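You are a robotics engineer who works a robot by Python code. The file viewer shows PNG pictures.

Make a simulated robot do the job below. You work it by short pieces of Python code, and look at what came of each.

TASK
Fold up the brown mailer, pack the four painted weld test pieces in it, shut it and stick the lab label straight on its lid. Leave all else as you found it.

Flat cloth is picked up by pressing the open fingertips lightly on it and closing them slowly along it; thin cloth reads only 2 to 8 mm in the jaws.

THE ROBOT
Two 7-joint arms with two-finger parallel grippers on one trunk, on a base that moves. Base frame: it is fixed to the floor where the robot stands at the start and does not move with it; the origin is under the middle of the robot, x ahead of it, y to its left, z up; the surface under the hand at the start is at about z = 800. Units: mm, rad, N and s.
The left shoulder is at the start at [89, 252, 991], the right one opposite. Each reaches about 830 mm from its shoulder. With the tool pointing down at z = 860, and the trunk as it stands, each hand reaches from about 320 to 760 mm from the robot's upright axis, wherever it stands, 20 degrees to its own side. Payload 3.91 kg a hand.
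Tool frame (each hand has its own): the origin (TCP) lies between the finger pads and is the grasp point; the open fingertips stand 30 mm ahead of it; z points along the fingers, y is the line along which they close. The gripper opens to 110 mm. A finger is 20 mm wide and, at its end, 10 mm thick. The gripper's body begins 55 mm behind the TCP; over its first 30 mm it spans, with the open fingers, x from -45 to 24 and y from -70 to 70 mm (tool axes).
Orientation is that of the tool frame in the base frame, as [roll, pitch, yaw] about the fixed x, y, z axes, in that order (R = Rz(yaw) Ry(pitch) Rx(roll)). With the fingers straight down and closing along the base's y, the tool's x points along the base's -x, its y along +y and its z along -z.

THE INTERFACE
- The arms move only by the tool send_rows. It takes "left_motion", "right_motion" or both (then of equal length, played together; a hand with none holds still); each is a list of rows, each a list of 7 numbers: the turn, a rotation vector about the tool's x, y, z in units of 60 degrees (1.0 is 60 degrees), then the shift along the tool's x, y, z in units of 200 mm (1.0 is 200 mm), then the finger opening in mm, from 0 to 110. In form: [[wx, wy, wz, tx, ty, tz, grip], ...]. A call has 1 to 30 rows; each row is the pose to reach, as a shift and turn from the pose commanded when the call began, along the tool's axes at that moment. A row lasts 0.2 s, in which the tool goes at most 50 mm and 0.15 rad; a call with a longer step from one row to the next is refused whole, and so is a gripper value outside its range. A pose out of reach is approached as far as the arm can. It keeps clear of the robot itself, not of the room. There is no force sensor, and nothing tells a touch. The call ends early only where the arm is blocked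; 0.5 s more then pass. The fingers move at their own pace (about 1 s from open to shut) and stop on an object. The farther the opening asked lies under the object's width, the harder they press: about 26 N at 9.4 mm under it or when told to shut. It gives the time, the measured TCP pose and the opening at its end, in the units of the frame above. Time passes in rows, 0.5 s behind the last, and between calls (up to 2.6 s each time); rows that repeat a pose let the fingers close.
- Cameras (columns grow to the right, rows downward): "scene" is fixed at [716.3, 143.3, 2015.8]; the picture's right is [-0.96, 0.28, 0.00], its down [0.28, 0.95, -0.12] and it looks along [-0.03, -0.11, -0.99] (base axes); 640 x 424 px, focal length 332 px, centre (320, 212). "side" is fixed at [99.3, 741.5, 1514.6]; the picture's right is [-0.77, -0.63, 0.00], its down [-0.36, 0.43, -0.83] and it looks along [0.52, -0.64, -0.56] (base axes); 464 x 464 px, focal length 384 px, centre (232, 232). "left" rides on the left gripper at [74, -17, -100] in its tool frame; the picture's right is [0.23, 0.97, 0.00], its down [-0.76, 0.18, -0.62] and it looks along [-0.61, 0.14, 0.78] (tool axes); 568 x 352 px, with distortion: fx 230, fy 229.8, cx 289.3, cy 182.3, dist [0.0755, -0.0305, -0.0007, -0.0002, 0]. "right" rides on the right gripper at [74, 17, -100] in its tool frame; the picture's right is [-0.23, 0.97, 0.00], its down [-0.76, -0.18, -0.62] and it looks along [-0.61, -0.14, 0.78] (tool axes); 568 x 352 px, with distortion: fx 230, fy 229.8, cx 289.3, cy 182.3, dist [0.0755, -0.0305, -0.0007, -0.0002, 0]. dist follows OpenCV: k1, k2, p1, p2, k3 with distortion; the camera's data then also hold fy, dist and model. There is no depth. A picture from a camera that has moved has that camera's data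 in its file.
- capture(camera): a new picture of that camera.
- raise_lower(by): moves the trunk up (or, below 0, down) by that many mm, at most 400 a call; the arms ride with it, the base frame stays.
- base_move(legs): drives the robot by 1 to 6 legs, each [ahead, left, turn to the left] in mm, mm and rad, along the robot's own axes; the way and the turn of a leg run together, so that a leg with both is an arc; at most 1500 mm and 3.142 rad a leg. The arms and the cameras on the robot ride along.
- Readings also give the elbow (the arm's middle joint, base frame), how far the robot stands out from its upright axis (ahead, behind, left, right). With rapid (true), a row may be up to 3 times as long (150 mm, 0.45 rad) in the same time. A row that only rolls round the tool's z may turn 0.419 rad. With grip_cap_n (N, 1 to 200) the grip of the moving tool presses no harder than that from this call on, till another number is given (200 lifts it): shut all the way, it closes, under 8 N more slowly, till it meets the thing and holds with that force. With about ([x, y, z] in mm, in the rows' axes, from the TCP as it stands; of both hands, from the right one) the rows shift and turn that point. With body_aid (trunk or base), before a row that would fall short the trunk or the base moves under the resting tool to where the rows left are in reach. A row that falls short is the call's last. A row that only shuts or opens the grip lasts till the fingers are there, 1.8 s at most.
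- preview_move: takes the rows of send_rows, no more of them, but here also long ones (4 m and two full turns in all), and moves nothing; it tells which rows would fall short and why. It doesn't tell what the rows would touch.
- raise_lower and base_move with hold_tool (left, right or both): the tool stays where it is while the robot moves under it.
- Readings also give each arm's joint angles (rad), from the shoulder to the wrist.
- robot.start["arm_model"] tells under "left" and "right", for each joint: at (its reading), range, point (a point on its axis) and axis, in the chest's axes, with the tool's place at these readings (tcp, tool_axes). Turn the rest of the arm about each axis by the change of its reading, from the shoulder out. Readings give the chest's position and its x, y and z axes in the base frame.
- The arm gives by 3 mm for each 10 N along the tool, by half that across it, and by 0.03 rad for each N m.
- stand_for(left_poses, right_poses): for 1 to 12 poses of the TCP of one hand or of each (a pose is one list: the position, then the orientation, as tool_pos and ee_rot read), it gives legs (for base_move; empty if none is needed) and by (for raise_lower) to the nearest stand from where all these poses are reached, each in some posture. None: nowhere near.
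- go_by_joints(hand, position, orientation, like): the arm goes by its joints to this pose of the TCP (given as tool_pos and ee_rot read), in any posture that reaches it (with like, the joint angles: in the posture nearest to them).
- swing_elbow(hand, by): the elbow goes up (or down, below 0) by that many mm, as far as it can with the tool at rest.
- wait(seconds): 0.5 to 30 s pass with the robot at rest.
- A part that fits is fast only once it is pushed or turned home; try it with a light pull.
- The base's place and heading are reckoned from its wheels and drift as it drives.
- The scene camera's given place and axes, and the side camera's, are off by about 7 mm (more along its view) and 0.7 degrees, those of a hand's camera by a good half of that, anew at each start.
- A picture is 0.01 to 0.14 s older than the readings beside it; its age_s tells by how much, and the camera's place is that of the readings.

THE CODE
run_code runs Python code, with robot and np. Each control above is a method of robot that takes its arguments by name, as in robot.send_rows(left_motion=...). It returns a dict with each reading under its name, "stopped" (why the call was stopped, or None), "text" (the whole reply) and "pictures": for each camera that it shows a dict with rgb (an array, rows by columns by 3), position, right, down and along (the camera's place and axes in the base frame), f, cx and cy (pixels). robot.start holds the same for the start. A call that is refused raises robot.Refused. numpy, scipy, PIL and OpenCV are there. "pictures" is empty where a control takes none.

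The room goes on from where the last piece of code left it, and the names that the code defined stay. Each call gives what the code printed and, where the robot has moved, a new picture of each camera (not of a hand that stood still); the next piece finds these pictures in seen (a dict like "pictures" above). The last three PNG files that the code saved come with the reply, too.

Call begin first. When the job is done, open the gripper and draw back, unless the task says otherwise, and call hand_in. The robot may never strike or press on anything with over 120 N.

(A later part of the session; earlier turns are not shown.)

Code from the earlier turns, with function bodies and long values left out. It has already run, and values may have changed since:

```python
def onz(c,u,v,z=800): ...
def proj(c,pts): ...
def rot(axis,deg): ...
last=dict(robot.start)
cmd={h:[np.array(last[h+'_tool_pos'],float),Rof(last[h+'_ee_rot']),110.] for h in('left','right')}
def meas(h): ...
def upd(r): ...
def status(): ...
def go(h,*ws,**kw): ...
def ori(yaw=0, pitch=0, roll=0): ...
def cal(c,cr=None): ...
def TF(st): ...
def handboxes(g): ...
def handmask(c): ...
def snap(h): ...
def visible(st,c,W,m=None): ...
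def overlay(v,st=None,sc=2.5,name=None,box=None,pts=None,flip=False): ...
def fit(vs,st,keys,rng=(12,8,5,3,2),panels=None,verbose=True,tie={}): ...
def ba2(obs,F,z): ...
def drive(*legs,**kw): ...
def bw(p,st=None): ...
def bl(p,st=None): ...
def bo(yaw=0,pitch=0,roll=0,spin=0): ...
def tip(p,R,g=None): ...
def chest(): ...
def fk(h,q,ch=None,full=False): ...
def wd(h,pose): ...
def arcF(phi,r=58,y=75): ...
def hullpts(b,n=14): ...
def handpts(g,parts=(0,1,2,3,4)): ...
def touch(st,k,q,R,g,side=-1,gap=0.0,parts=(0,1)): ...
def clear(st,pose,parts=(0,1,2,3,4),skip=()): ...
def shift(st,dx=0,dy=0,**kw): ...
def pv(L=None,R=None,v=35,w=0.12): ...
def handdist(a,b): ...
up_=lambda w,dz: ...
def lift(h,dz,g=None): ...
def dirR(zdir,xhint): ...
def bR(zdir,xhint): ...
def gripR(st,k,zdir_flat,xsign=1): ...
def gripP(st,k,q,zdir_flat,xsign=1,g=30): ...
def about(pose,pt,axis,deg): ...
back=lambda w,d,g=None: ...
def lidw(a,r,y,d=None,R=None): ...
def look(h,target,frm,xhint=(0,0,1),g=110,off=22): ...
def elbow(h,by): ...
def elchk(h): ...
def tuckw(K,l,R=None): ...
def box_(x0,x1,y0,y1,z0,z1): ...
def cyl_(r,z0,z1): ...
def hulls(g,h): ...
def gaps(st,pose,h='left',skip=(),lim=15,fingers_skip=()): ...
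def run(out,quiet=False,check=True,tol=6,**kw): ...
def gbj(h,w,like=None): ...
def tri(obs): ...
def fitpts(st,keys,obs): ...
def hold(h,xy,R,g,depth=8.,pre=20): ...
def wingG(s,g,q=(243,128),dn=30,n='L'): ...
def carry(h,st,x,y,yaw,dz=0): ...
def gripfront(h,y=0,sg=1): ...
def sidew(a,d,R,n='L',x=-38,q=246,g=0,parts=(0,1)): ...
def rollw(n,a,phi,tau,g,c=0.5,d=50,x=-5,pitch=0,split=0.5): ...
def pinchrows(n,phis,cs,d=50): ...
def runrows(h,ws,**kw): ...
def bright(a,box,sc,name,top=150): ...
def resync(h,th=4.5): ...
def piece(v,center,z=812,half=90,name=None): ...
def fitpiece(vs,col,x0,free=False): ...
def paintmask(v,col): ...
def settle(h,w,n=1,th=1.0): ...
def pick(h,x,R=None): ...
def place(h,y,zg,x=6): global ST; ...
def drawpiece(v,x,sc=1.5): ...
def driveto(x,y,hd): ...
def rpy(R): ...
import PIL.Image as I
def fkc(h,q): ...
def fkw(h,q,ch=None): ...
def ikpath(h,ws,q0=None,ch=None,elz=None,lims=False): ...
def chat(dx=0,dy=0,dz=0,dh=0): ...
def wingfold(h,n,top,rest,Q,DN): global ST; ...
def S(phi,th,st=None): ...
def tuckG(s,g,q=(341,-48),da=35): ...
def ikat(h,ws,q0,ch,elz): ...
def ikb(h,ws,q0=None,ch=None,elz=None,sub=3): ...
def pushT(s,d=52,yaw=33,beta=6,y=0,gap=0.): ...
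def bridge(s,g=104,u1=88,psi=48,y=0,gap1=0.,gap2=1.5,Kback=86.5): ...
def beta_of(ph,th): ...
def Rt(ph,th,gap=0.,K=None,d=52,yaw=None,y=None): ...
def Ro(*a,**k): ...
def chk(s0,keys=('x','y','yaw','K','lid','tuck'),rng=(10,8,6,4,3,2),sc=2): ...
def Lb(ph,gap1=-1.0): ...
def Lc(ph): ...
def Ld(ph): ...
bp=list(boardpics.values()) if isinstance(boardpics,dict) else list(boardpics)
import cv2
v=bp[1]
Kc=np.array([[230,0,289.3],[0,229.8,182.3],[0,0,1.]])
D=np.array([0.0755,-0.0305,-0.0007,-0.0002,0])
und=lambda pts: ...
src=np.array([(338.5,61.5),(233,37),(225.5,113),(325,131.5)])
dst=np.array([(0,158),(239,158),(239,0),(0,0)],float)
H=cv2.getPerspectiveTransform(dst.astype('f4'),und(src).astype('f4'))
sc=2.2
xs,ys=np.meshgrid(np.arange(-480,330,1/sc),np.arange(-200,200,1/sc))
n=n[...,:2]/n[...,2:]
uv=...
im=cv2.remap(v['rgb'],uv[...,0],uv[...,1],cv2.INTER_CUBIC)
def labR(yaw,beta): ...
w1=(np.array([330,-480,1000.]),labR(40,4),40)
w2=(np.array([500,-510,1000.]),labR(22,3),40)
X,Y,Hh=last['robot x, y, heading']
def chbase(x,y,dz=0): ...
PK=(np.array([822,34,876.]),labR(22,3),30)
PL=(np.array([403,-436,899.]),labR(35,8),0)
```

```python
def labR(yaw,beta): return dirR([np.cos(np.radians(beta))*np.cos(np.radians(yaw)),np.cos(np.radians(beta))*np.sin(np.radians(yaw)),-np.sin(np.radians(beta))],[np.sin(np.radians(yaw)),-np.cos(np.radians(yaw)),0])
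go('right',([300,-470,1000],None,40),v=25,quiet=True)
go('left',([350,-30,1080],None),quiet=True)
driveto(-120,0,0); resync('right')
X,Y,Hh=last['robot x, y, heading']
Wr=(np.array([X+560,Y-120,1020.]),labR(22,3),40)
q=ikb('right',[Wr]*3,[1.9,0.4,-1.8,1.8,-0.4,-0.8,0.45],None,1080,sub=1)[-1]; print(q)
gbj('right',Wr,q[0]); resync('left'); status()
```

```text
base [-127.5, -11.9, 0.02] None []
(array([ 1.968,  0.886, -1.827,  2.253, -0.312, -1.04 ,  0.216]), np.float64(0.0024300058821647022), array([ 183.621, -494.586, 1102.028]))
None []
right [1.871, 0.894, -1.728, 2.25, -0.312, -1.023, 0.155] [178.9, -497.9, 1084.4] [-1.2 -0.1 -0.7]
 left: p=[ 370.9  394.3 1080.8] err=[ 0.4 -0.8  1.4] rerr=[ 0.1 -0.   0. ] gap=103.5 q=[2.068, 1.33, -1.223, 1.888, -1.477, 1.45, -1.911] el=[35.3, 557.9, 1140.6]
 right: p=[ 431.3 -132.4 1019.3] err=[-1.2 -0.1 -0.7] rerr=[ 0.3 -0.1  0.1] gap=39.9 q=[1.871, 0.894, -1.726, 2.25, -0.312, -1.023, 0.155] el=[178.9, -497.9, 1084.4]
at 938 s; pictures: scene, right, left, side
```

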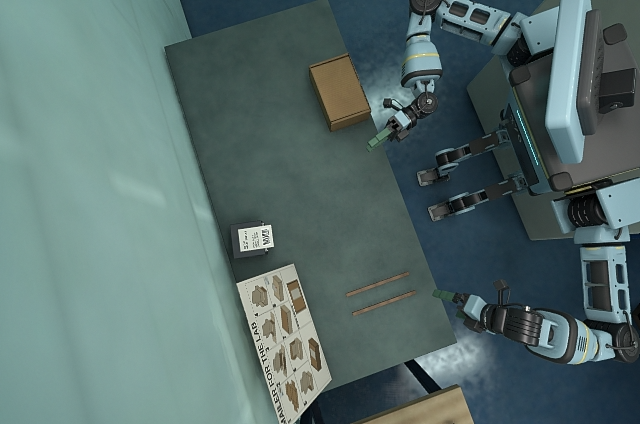

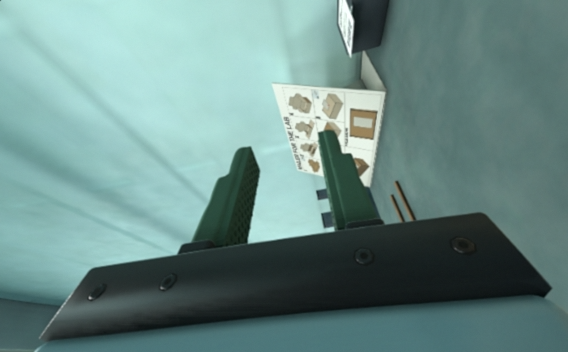

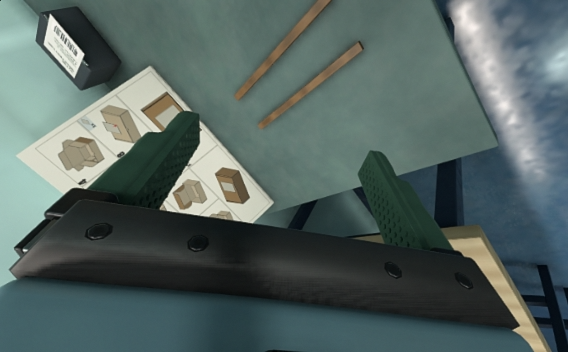

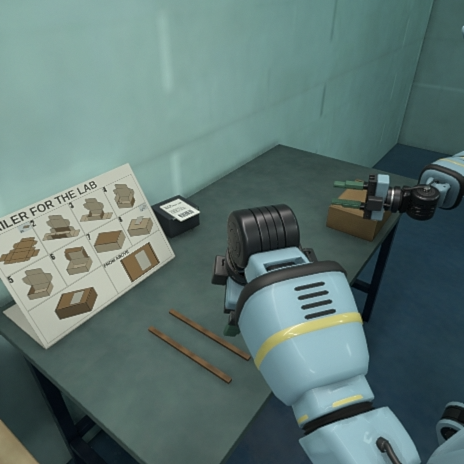

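```python
go('left',([340,300,1090],None),quiet=True)
driveto(70,60,0); resync('right'); resync('left')
def lookw(h,t,o,xhint,g=104,off=22):
    t=np.array(t,float); o=np.array(o,float); Q_=dirR((t-o)/np.linalg.norm(t-o),xhint); R=Q_@rot('y',off)
    return (o-R@np.array([74,-17 if h=='left' else 17,-100.]),R,g)
wl1=lookw('left',(880,45,876),(740,170,1120),(0.3,-1,1)); print(wl1[0],wd('left',wl1),handdist(wl1,cmd['right']))
wr1=(np.array([735,-5,935.]),labR(22,8),60); print(handdist(wl1,wr1),wd('right',wr1))
pv(L=[wl1],R=[wr1]); status()
```

```text
base [69.7, 62.6, 0.024] None []
[ 771.411  136.925 1003.02 ] 542.6896628587294 146.4
69.9 464.18342946301027
13 every row is in reach
 left: p=[ 534.2  372.4 1091.1] err=[-0.1  0.   0.3] rerr=[0. 0. 0.] gap=103.5 q=[2.091, 1.222, -1.182, 2.117, -1.513, 1.497, -1.571] el=[264.0, 619.7, 1145.5]
 right: p=[ 629.   -58.3 1021. ] err=[-0.1  0.   0.3] rerr=[ 0.1 -0.  -0. ] gap=39.9 q=[1.873, 0.894, -1.726, 2.251, -0.309, -1.023, 0.155] el=[375.5, -422.5, 1085.2]
at 943 s; pictures: scene, right, left, side
```

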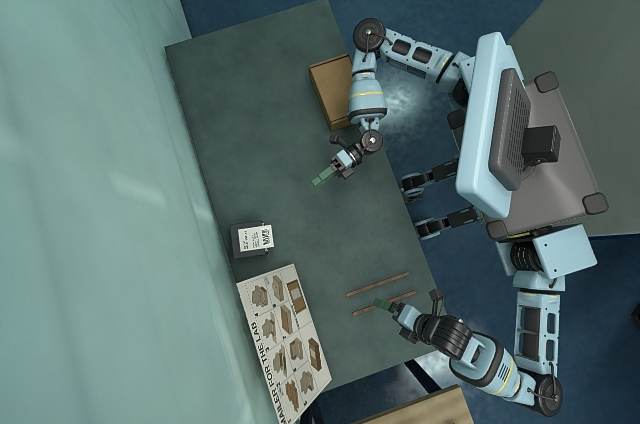

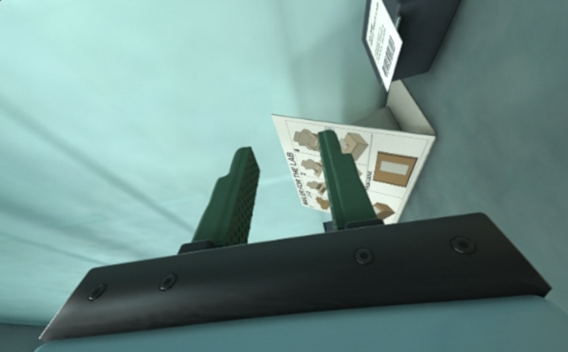

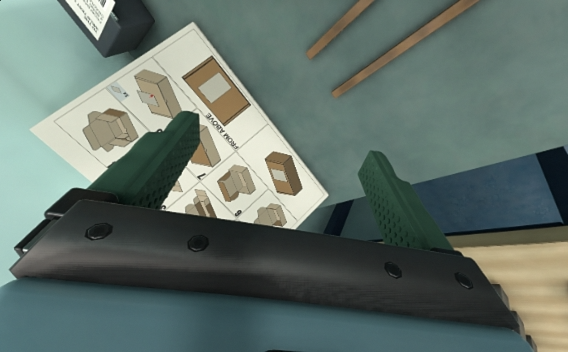

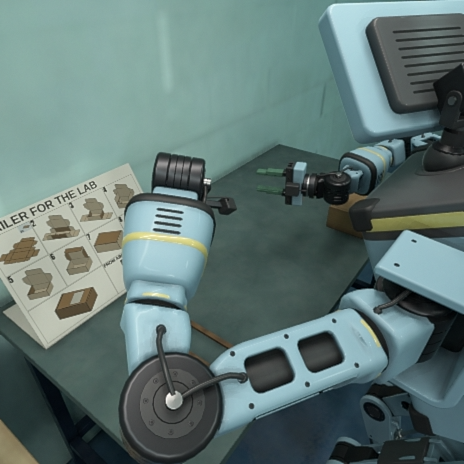

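```python
wl1=lookw('left',(880,45,876),(735,150,1160),(0.3,-1,1)); print(wl1[0])
wr1=(np.array([720,-10,925.]),labR(22,6),60); print(handdist(wl1,wr1))
go('right',wr1,v=20,quiet=True); go('left',wl1,v=25)
l1=snap('left'); r1=snap('right')
I.fromarray(l1['rgb']).resize((568*3,352*3),I.LANCZOS).save('a.png'); I.fromarray(r1['rgb']).resize((568*3,352*3),I.LANCZOS).save('b.png')
```

```text
[ 762.186  129.206 1039.196]
82.8
 left: p=[ 762.5  129.2 1039.5] err=[ 0.314 -0.006  0.304] rerr=[-0.   0.   0.1] gap=103.5 q=[1.871, 0.447, -1.197, 1.354, -1.777, 0.902, -0.333] el=[438.7, 441.1, 1084.3]
 right: p=[718.4 -12.5 925.2] err=[-1.6 -2.5  0.2] rerr=[-0.1 -0.1  0.1] gap=59.9 q=[1.751, 0.616, -1.749, 1.763, -0.431, -0.855, 0.288] el=[420.7, -348.9, 1036.4]
at 949 s; pictures: scene, right, left, side, a.png, b.png
```

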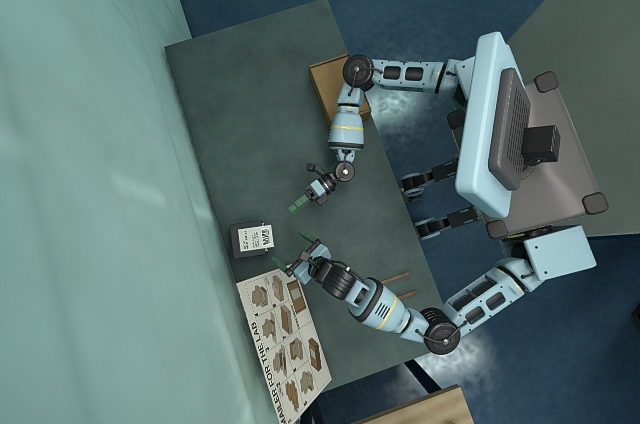

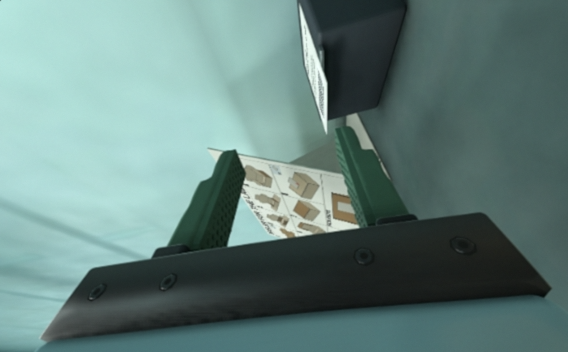

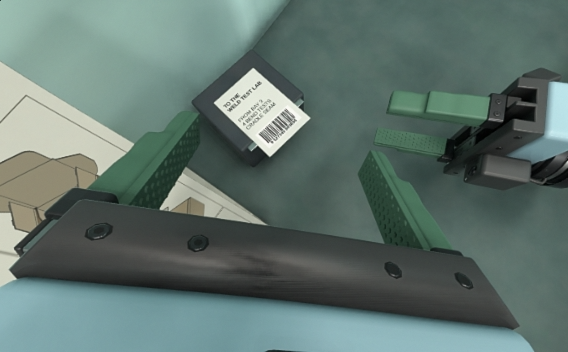

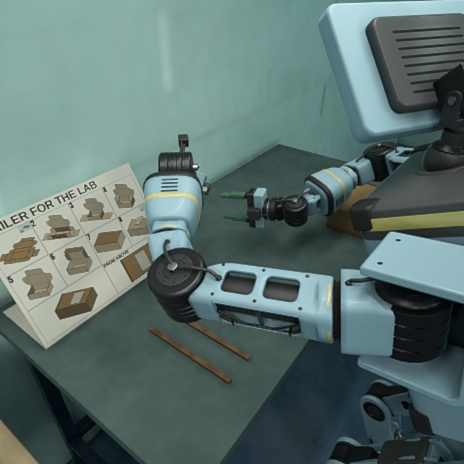

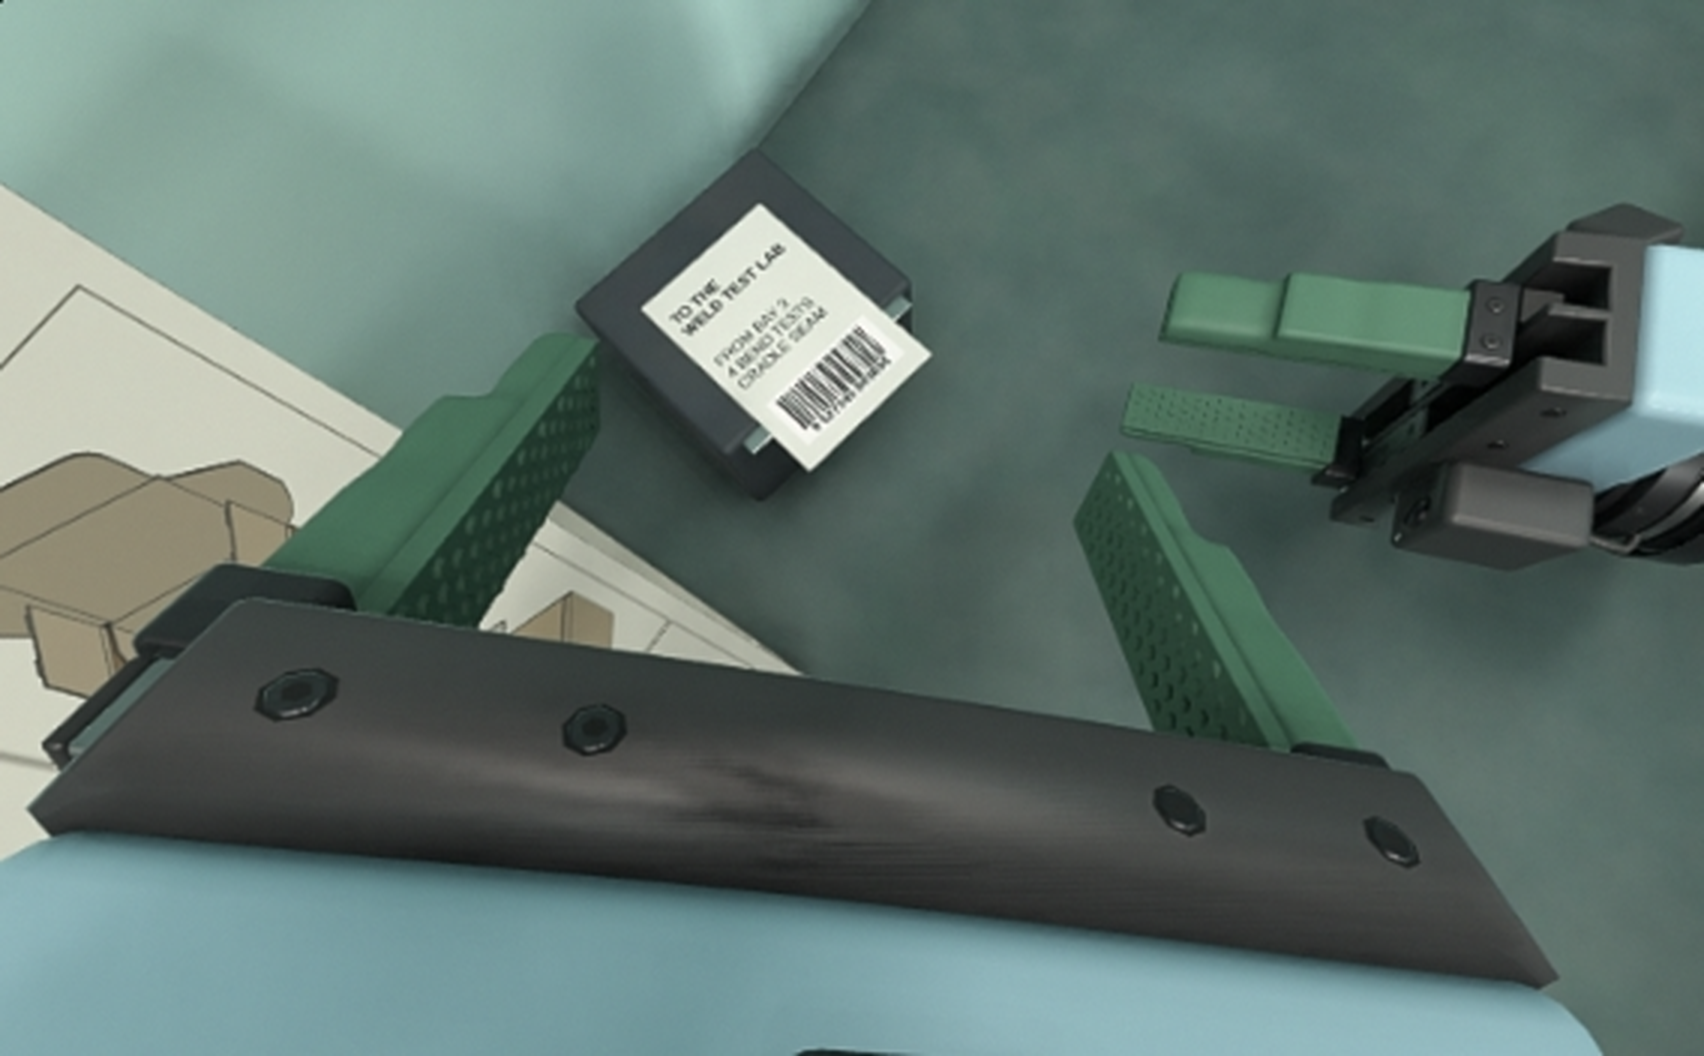

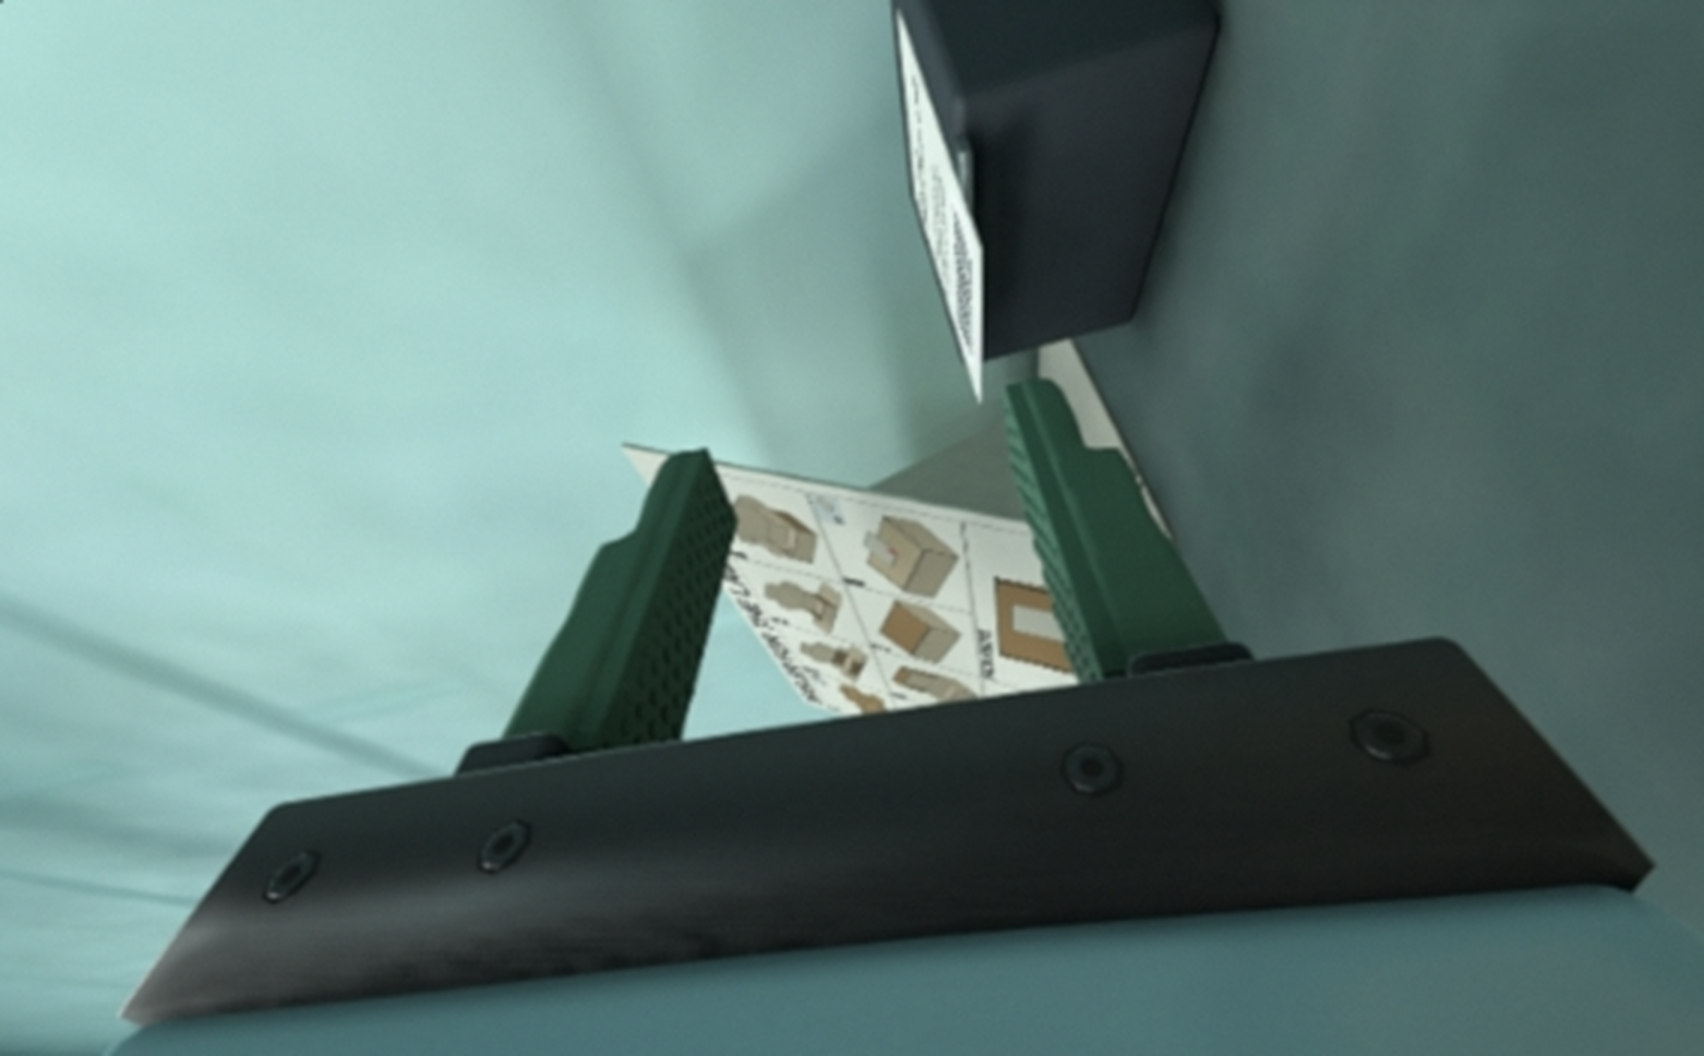

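```python
f3=lambda p,s=3:((p[0]+.5)/s-.5,(p[1]+.5)/s-.5)
pa=[(932,355),(809,471),(641,307),(761,204)]; pb=[(982,246),(980,402),(911,191),(897,5)]
C=np.array([tri([(l1,f3(x)),(r1,f3(y))]) for x,y in zip(pa,pb)]); print(C)
for x,p in zip(pa,C): print(proj(cal(l1),p[None])[0]*3+1,x)
for x,p in zip(pb,C): print(proj(cal(r1),p[None])[0]*3+1,x)
print('sides',[round(np.linalg.norm(C[i]-C[(i+1)%4]),1) for i in range(4)])
d=(C[2]+C[3]-C[0]-C[1])/2; yawL=np.degrees(np.arctan2(d[1],d[0])); e=C[1]-C[0]; print(yawL,np.degrees(np.arctan2(-e[0],e[1])))
F0=(C[0]+C[1])/2; LL=lambda p:((p-F0)@rot('z',yawL)).round(1)
for p in ((912,305),(902,295),(755,453),(743,441)): print('bar',LL(onz(cal(l1),*f3(p),875)))
for p in ((762,501),): print('base corner',LL(onz(cal(l1),*f3(p),800)))
for p in ((1220,25),(1133,317)): print('base corner r',LL(onz(cal(r1),*f3(p),800)))
```

```text
[[824.312  19.223 876.327]
 [832.776  95.113 877.068]
 [946.285  80.535 878.451]
 [936.68    6.078 877.242]]
[931.969 354.661] (932, 355)
[809.109 471.391] (809, 471)
[640.611 304.227] (641, 307)
[761.007 203.189] (761, 204)
[982.326 246.406] (982, 246)
[979.747 401.631] (980, 402)
[912.887 193.072] (911, 191)
[897.75    5.789] (897, 5)
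sides [np.float64(76.4), np.float64(114.5), np.float64(75.1), np.float64(113.1)]
-6.997189265664554 -6.363890050172172
bar [ 24.9 -50.   -1.7]
bar [ 31.8 -50.5  -1.7]
bar [23.8 48.9 -1.7]
bar [31.8 48.8 -1.7]
base corner [ 34.5  57.2 -76.7]
base corner r [ 38.7 -53.  -76.7]
base corner r [ 37.4  62.8 -76.7]
at 949 s; pictures: none, as the robot has not moved
```

```python
yawL=-6.8; F0=np.array([828.5,57.2,877.0]); RL=rot('z',yawL)
RG=labR(yawL+20,1.5); tipG=F0+RL@[16,0,0]; G=(tipG-30*RG[:,2],RG,26)
V=np.concatenate([b for b,e in hulls(26,'right')])@RG.T+G[0]; print('lowest',V[:,2].min(),handdist(cmd['left'],G),wd('right',G))
pre=back(G,45)
go('right',up_(pre,22),v=15,quiet=True); o=settle('right',up_(pre,3)); print(o)
status(); r2=snap('right'); l2=snap('left')
I.fromarray(r2['rgb']).resize((568*3,352*3),I.LANCZOS).save('b.png')
print(proj(cal(r2),C)*3+1)
```

```text
lowest 809.2490278578802 45.4 579.8993299317984
[1.355 1.028 0.371]
 left: p=[ 762.2  129.4 1039.5] err=[0.014 0.194 0.304] rerr=[-0.  -0.   0.1] gap=103.5 q=[1.869, 0.449, -1.197, 1.356, -1.778, 0.901, -0.333] el=[434.9, 443.6, 1087.2]
 right: p=[771.7  38.5 882.5] err=[-1.049 -0.713  0.166] rerr=[-0.1  0.2  0.3] gap=26.0 q=[1.635, 0.314, -1.702, 1.349, -0.555, -0.939, 0.384] el=[440.6, -257.1, 1000.2]
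[[856.477 276.755]
 [910.647 495.552]
 [866.985 251.46 ]
 [816.521  16.528]]
at 952 s; pictures: scene, right, side, b.png
```

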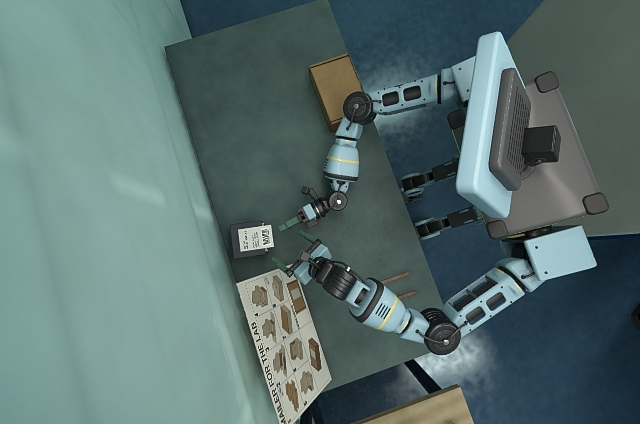

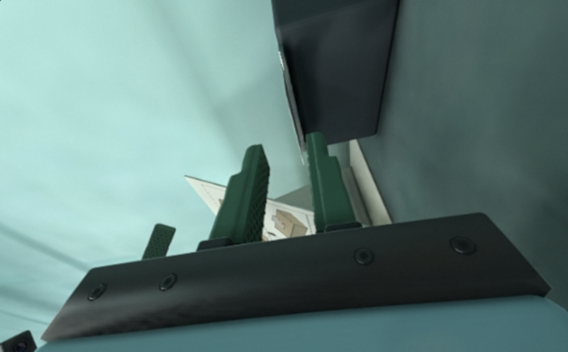

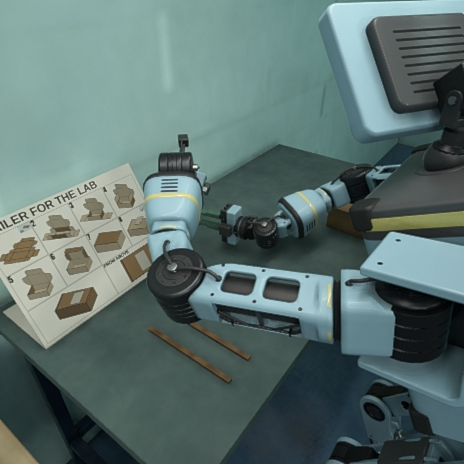

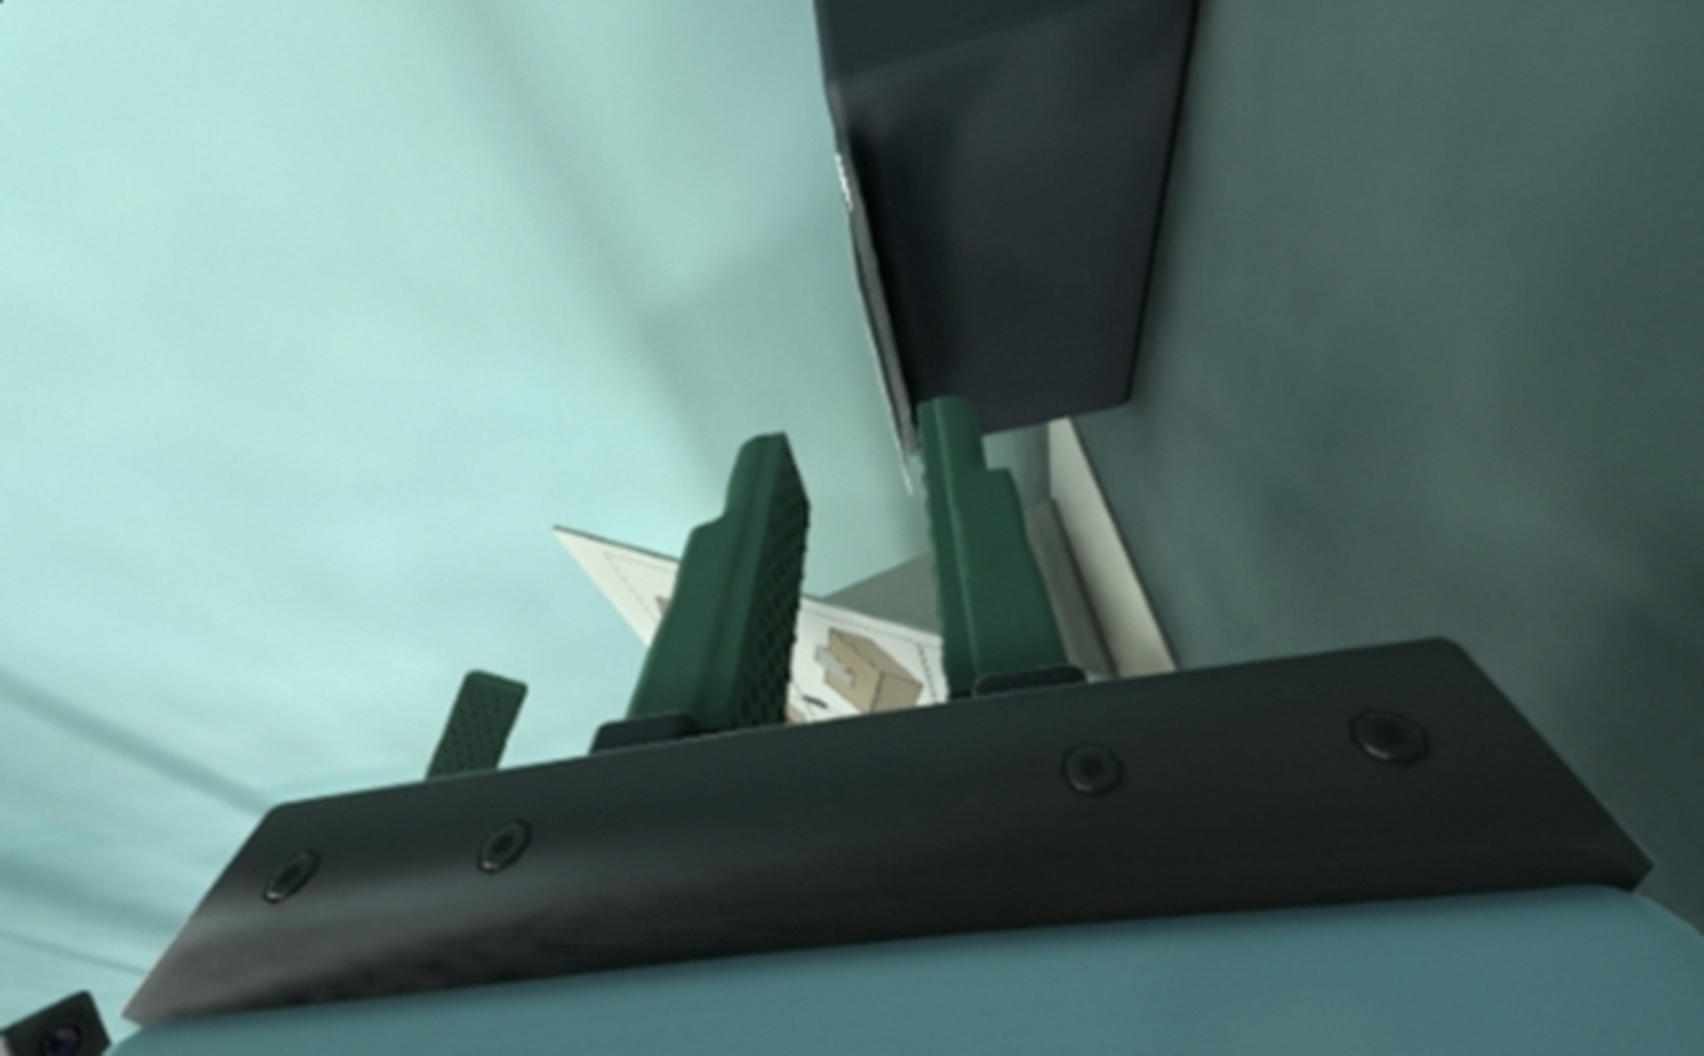

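```python
go('left',(cmd['left'][0]+[0,10,20],None),quiet=True)
go('right',(back(G,14)[0]+o,RG,26),v=8,quiet=True); upd(robot.wait(seconds=.5)); print(meas('right')[0]-back(G,14)[0])
o=o-(meas('right')[0]-back(G,14)[0])*0.8
go('right',(G[0]+o,RG,26),v=4,quiet=True); upd(robot.wait(seconds=.5)); print(meas('right')[0]-G[0])
r2=snap('right'); l2=snap('left')
I.fromarray(r2['rgb'][40:260,180:420]).resize((240*5,220*5),I.LANCZOS).save('b.png'); I.fromarray(l2['rgb'][30:200,180:440]).resize((260*5,170*5),I.LANCZOS).save('a.png')
```

```text
[-0.265 -1.062  0.248]
[-0.09   0.943 -1.385]
at 956 s; pictures: scene, right, left, side, b.png, a.png
```

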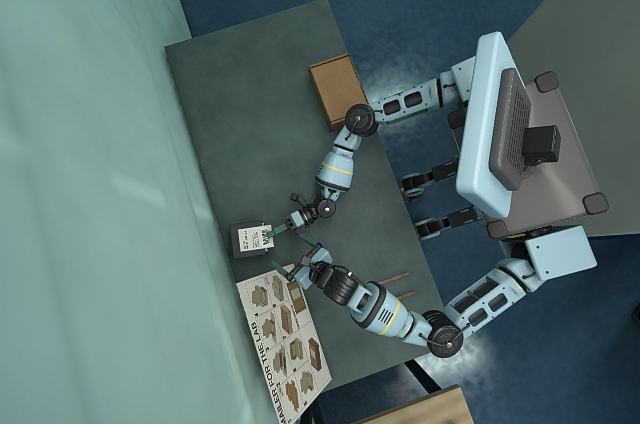

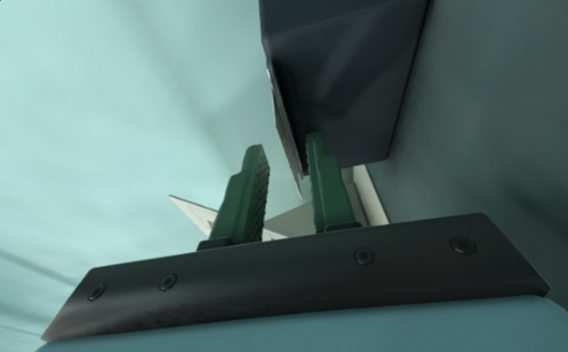

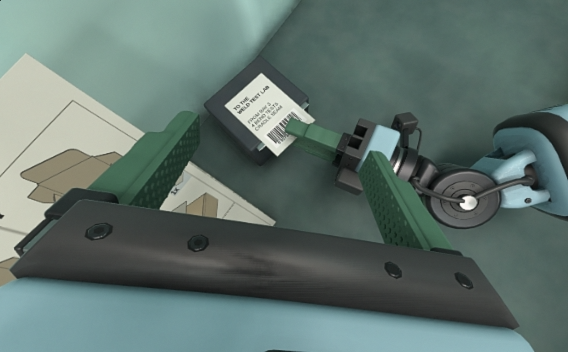

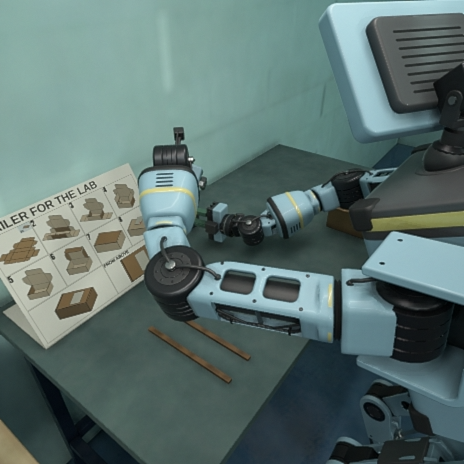

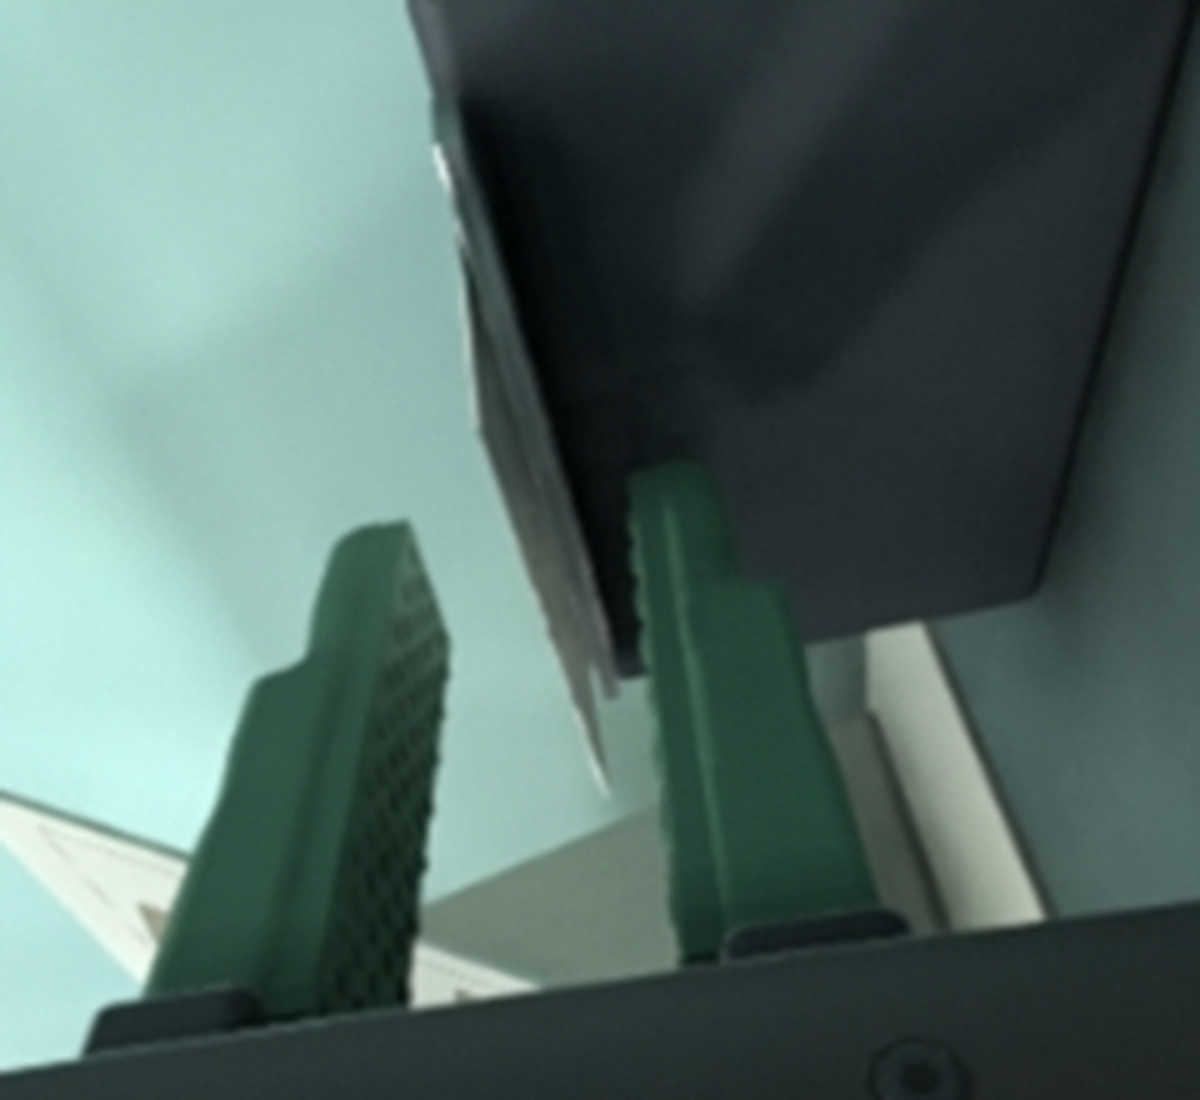

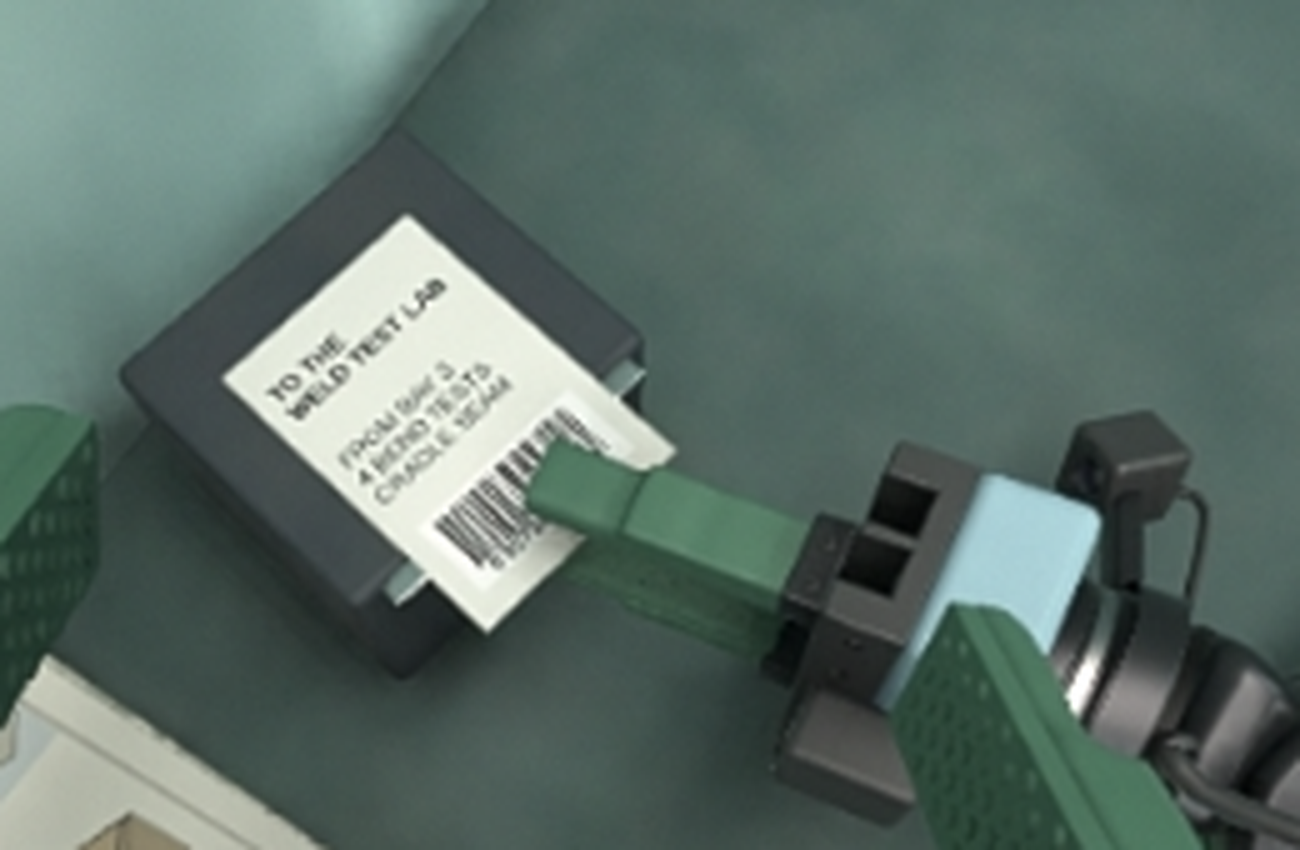

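```python
go('right',up_(cmd['right'],1.8),quiet=True)
for g in (14,6,0): go('right',(None,None,g),quiet=True)
upd(robot.wait(seconds=0.6)); print('gap',last['right_finger_gap'],meas('right')[0]-G[0]); Gm=[x.copy() for x in meas('right')[:2]]
l3=snap('left')
go('right',(cmd['right'][0]+RL@[-2,0,6],None),v=2,quiet=True)
r2=snap('right'); l2=snap('left')
I.fromarray(r2['rgb'][0:260,180:420]).resize((240*4,260*4),I.LANCZOS).save('b.png')
W_=I.new('RGB',(1920,680))
for i,v_ in enumerate((l3,l2)): W_.paste(I.fromarray(v_['rgb'][30:200,180:420]).resize((960,680),I.LANCZOS),(960*i,0))
W_.save('a.png'); status()
```

```text
gap 0.0 [0.81  1.343 2.115]
 left: p=[ 763.1  140.5 1059.8] err=[0.914 1.294 0.604] rerr=[-0.  -0.   0.2] gap=103.5 q=[1.897, 0.464, -1.178, 1.351, -1.744, 0.935, -0.354] el=[434.2, 449.2, 1095.7]
 right: p=[814.8  48.4 884.7] err=[ 0.029 -2.171 -1.057] rerr=[-0.2  0.2  0.2] gap=0.0 q=[1.644, 0.206, -1.667, 1.105, -0.581, -0.799, 0.435] el=[449.0, -221.8, 996.4]
at 960 s; pictures: scene, right, side, b.png, a.png
```

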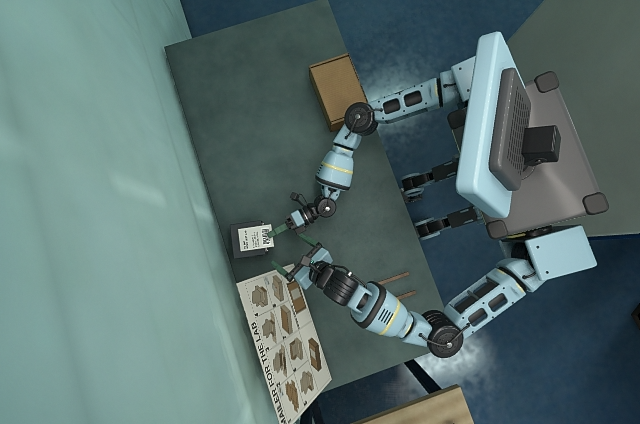

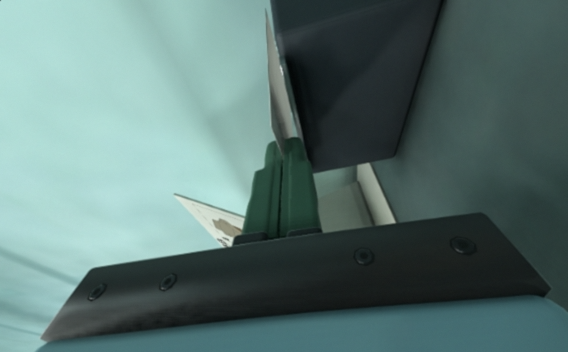

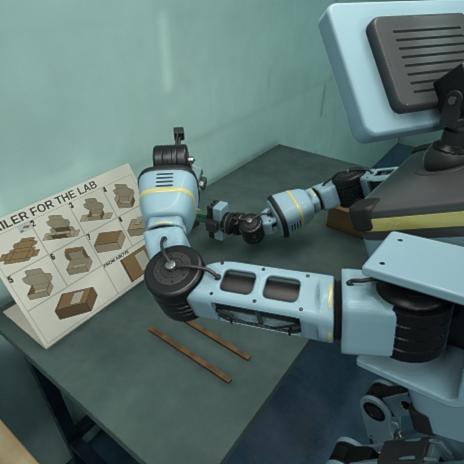

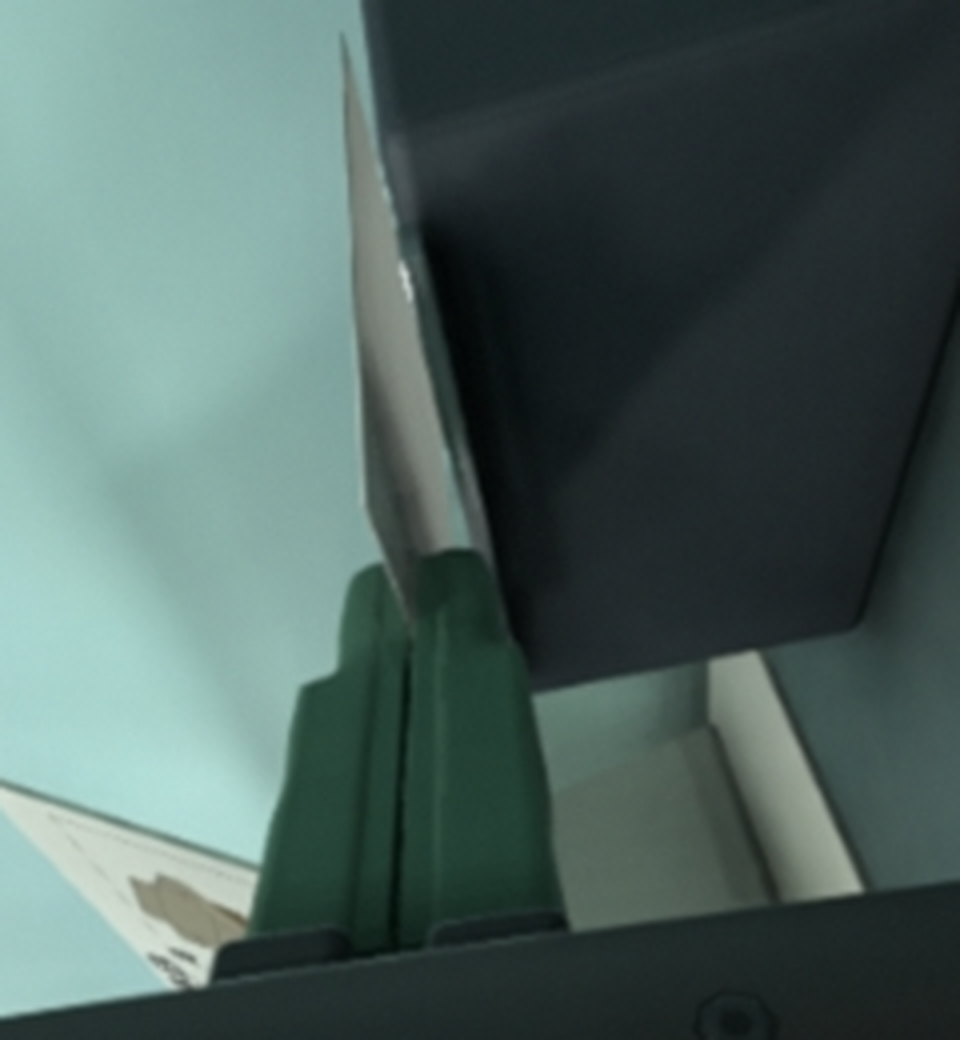

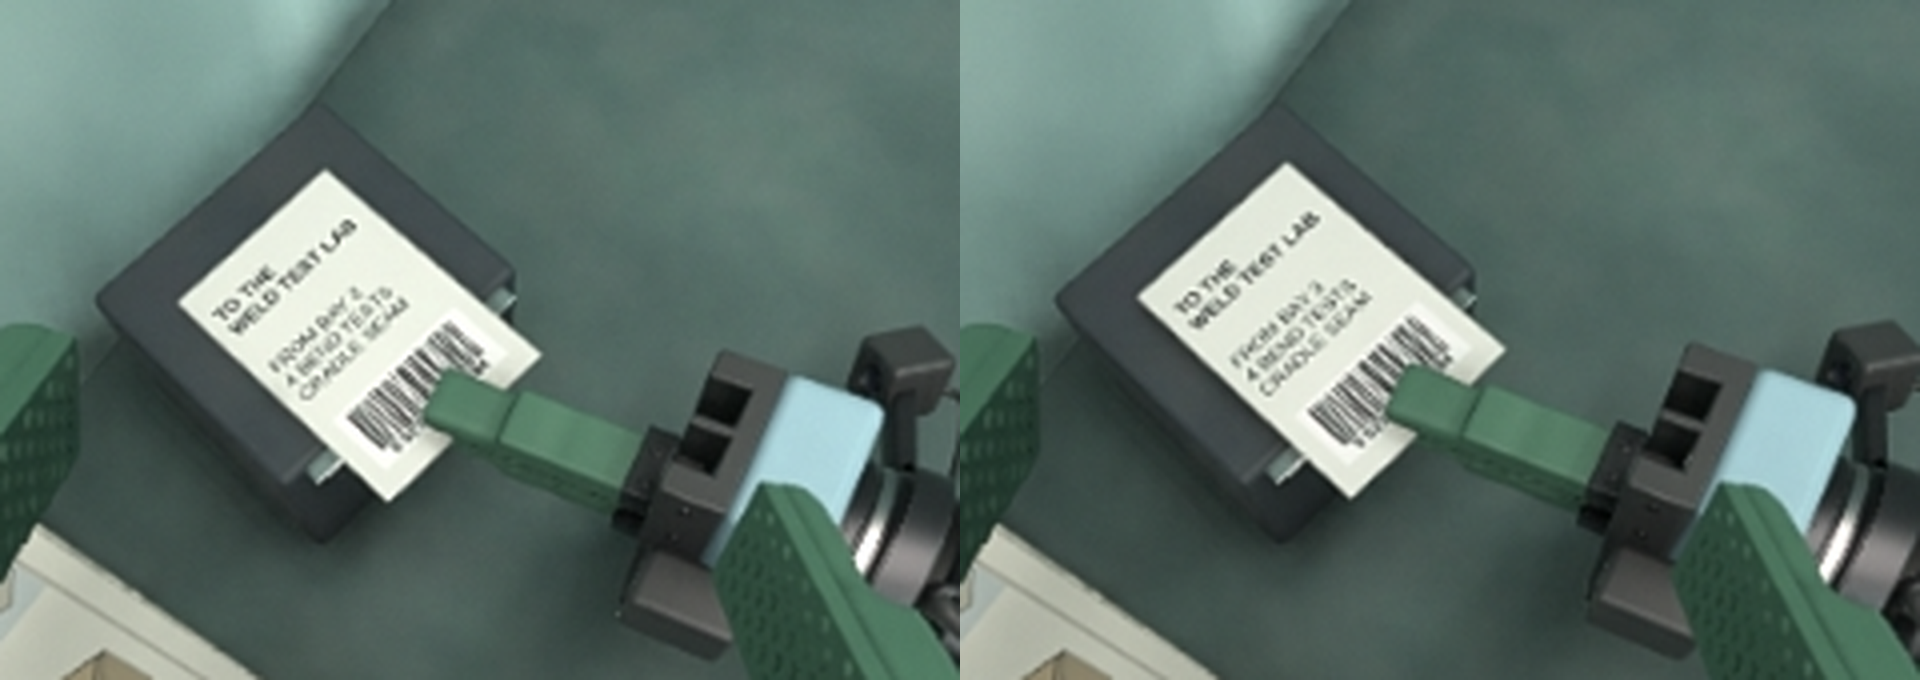

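```python
go('right',(cmd['right'][0]+RL@[-15,0,12],None),v=5,quiet=True)
go('right',(cmd['right'][0]+RL@[-85,-45,22],None),v=15,quiet=True); upd(robot.wait(seconds=1))
r2=snap('right'); l2=snap('left'); hp2=[x.copy() for x in meas('right')[:2]]
Ct=(C-Gm[0])@Gm[1]; print(Ct.round(1))
Cw=Ct@hp2[1].T+hp2[0]; print(proj(cal(l2),Cw)*3+1); print(proj(cal(r2),Cw)*3+1)
I.fromarray(l2['rgb']).resize((568*3,352*3),I.LANCZOS).save('a.png'); I.fromarray(r2['rgb']).resize((568*3,352*3),I.LANCZOS).save('b.png'); status()
```

```text
[[ 31.7   3.6   1.1]
 [-40.2   2.   26.9]
 [  0.3  -2.3 133.8]
 [ 70.5  -0.2 107.3]]
[[1222.878  386.29 ]
 [1090.582  521.028]
 [ 882.281  334.546]
 [1008.264  219.502]]
[[827.02  363.033]
 [904.951 595.084]
 [856.624 286.995]
 [789.793  14.446]]
 left: p=[ 763.1  140.6 1059.8] err=[0.914 1.394 0.604] rerr=[-0.  -0.   0.2] gap=103.5 q=[1.913, 0.469, -1.203, 1.353, -1.728, 0.922, -0.351] el=[435.3, 449.6, 1098.7]
 right: p=[710.6  15.1 919.6] err=[ 0.454 -2.628 -0.157] rerr=[-0.2  0.2  0.2] gap=0.0 q=[1.667, 0.478, -1.71, 1.724, -0.483, -1.117, 0.26] el=[431.3, -309.4, 1012.8]
at 964 s; pictures: scene, right, side, a.png, b.png
```

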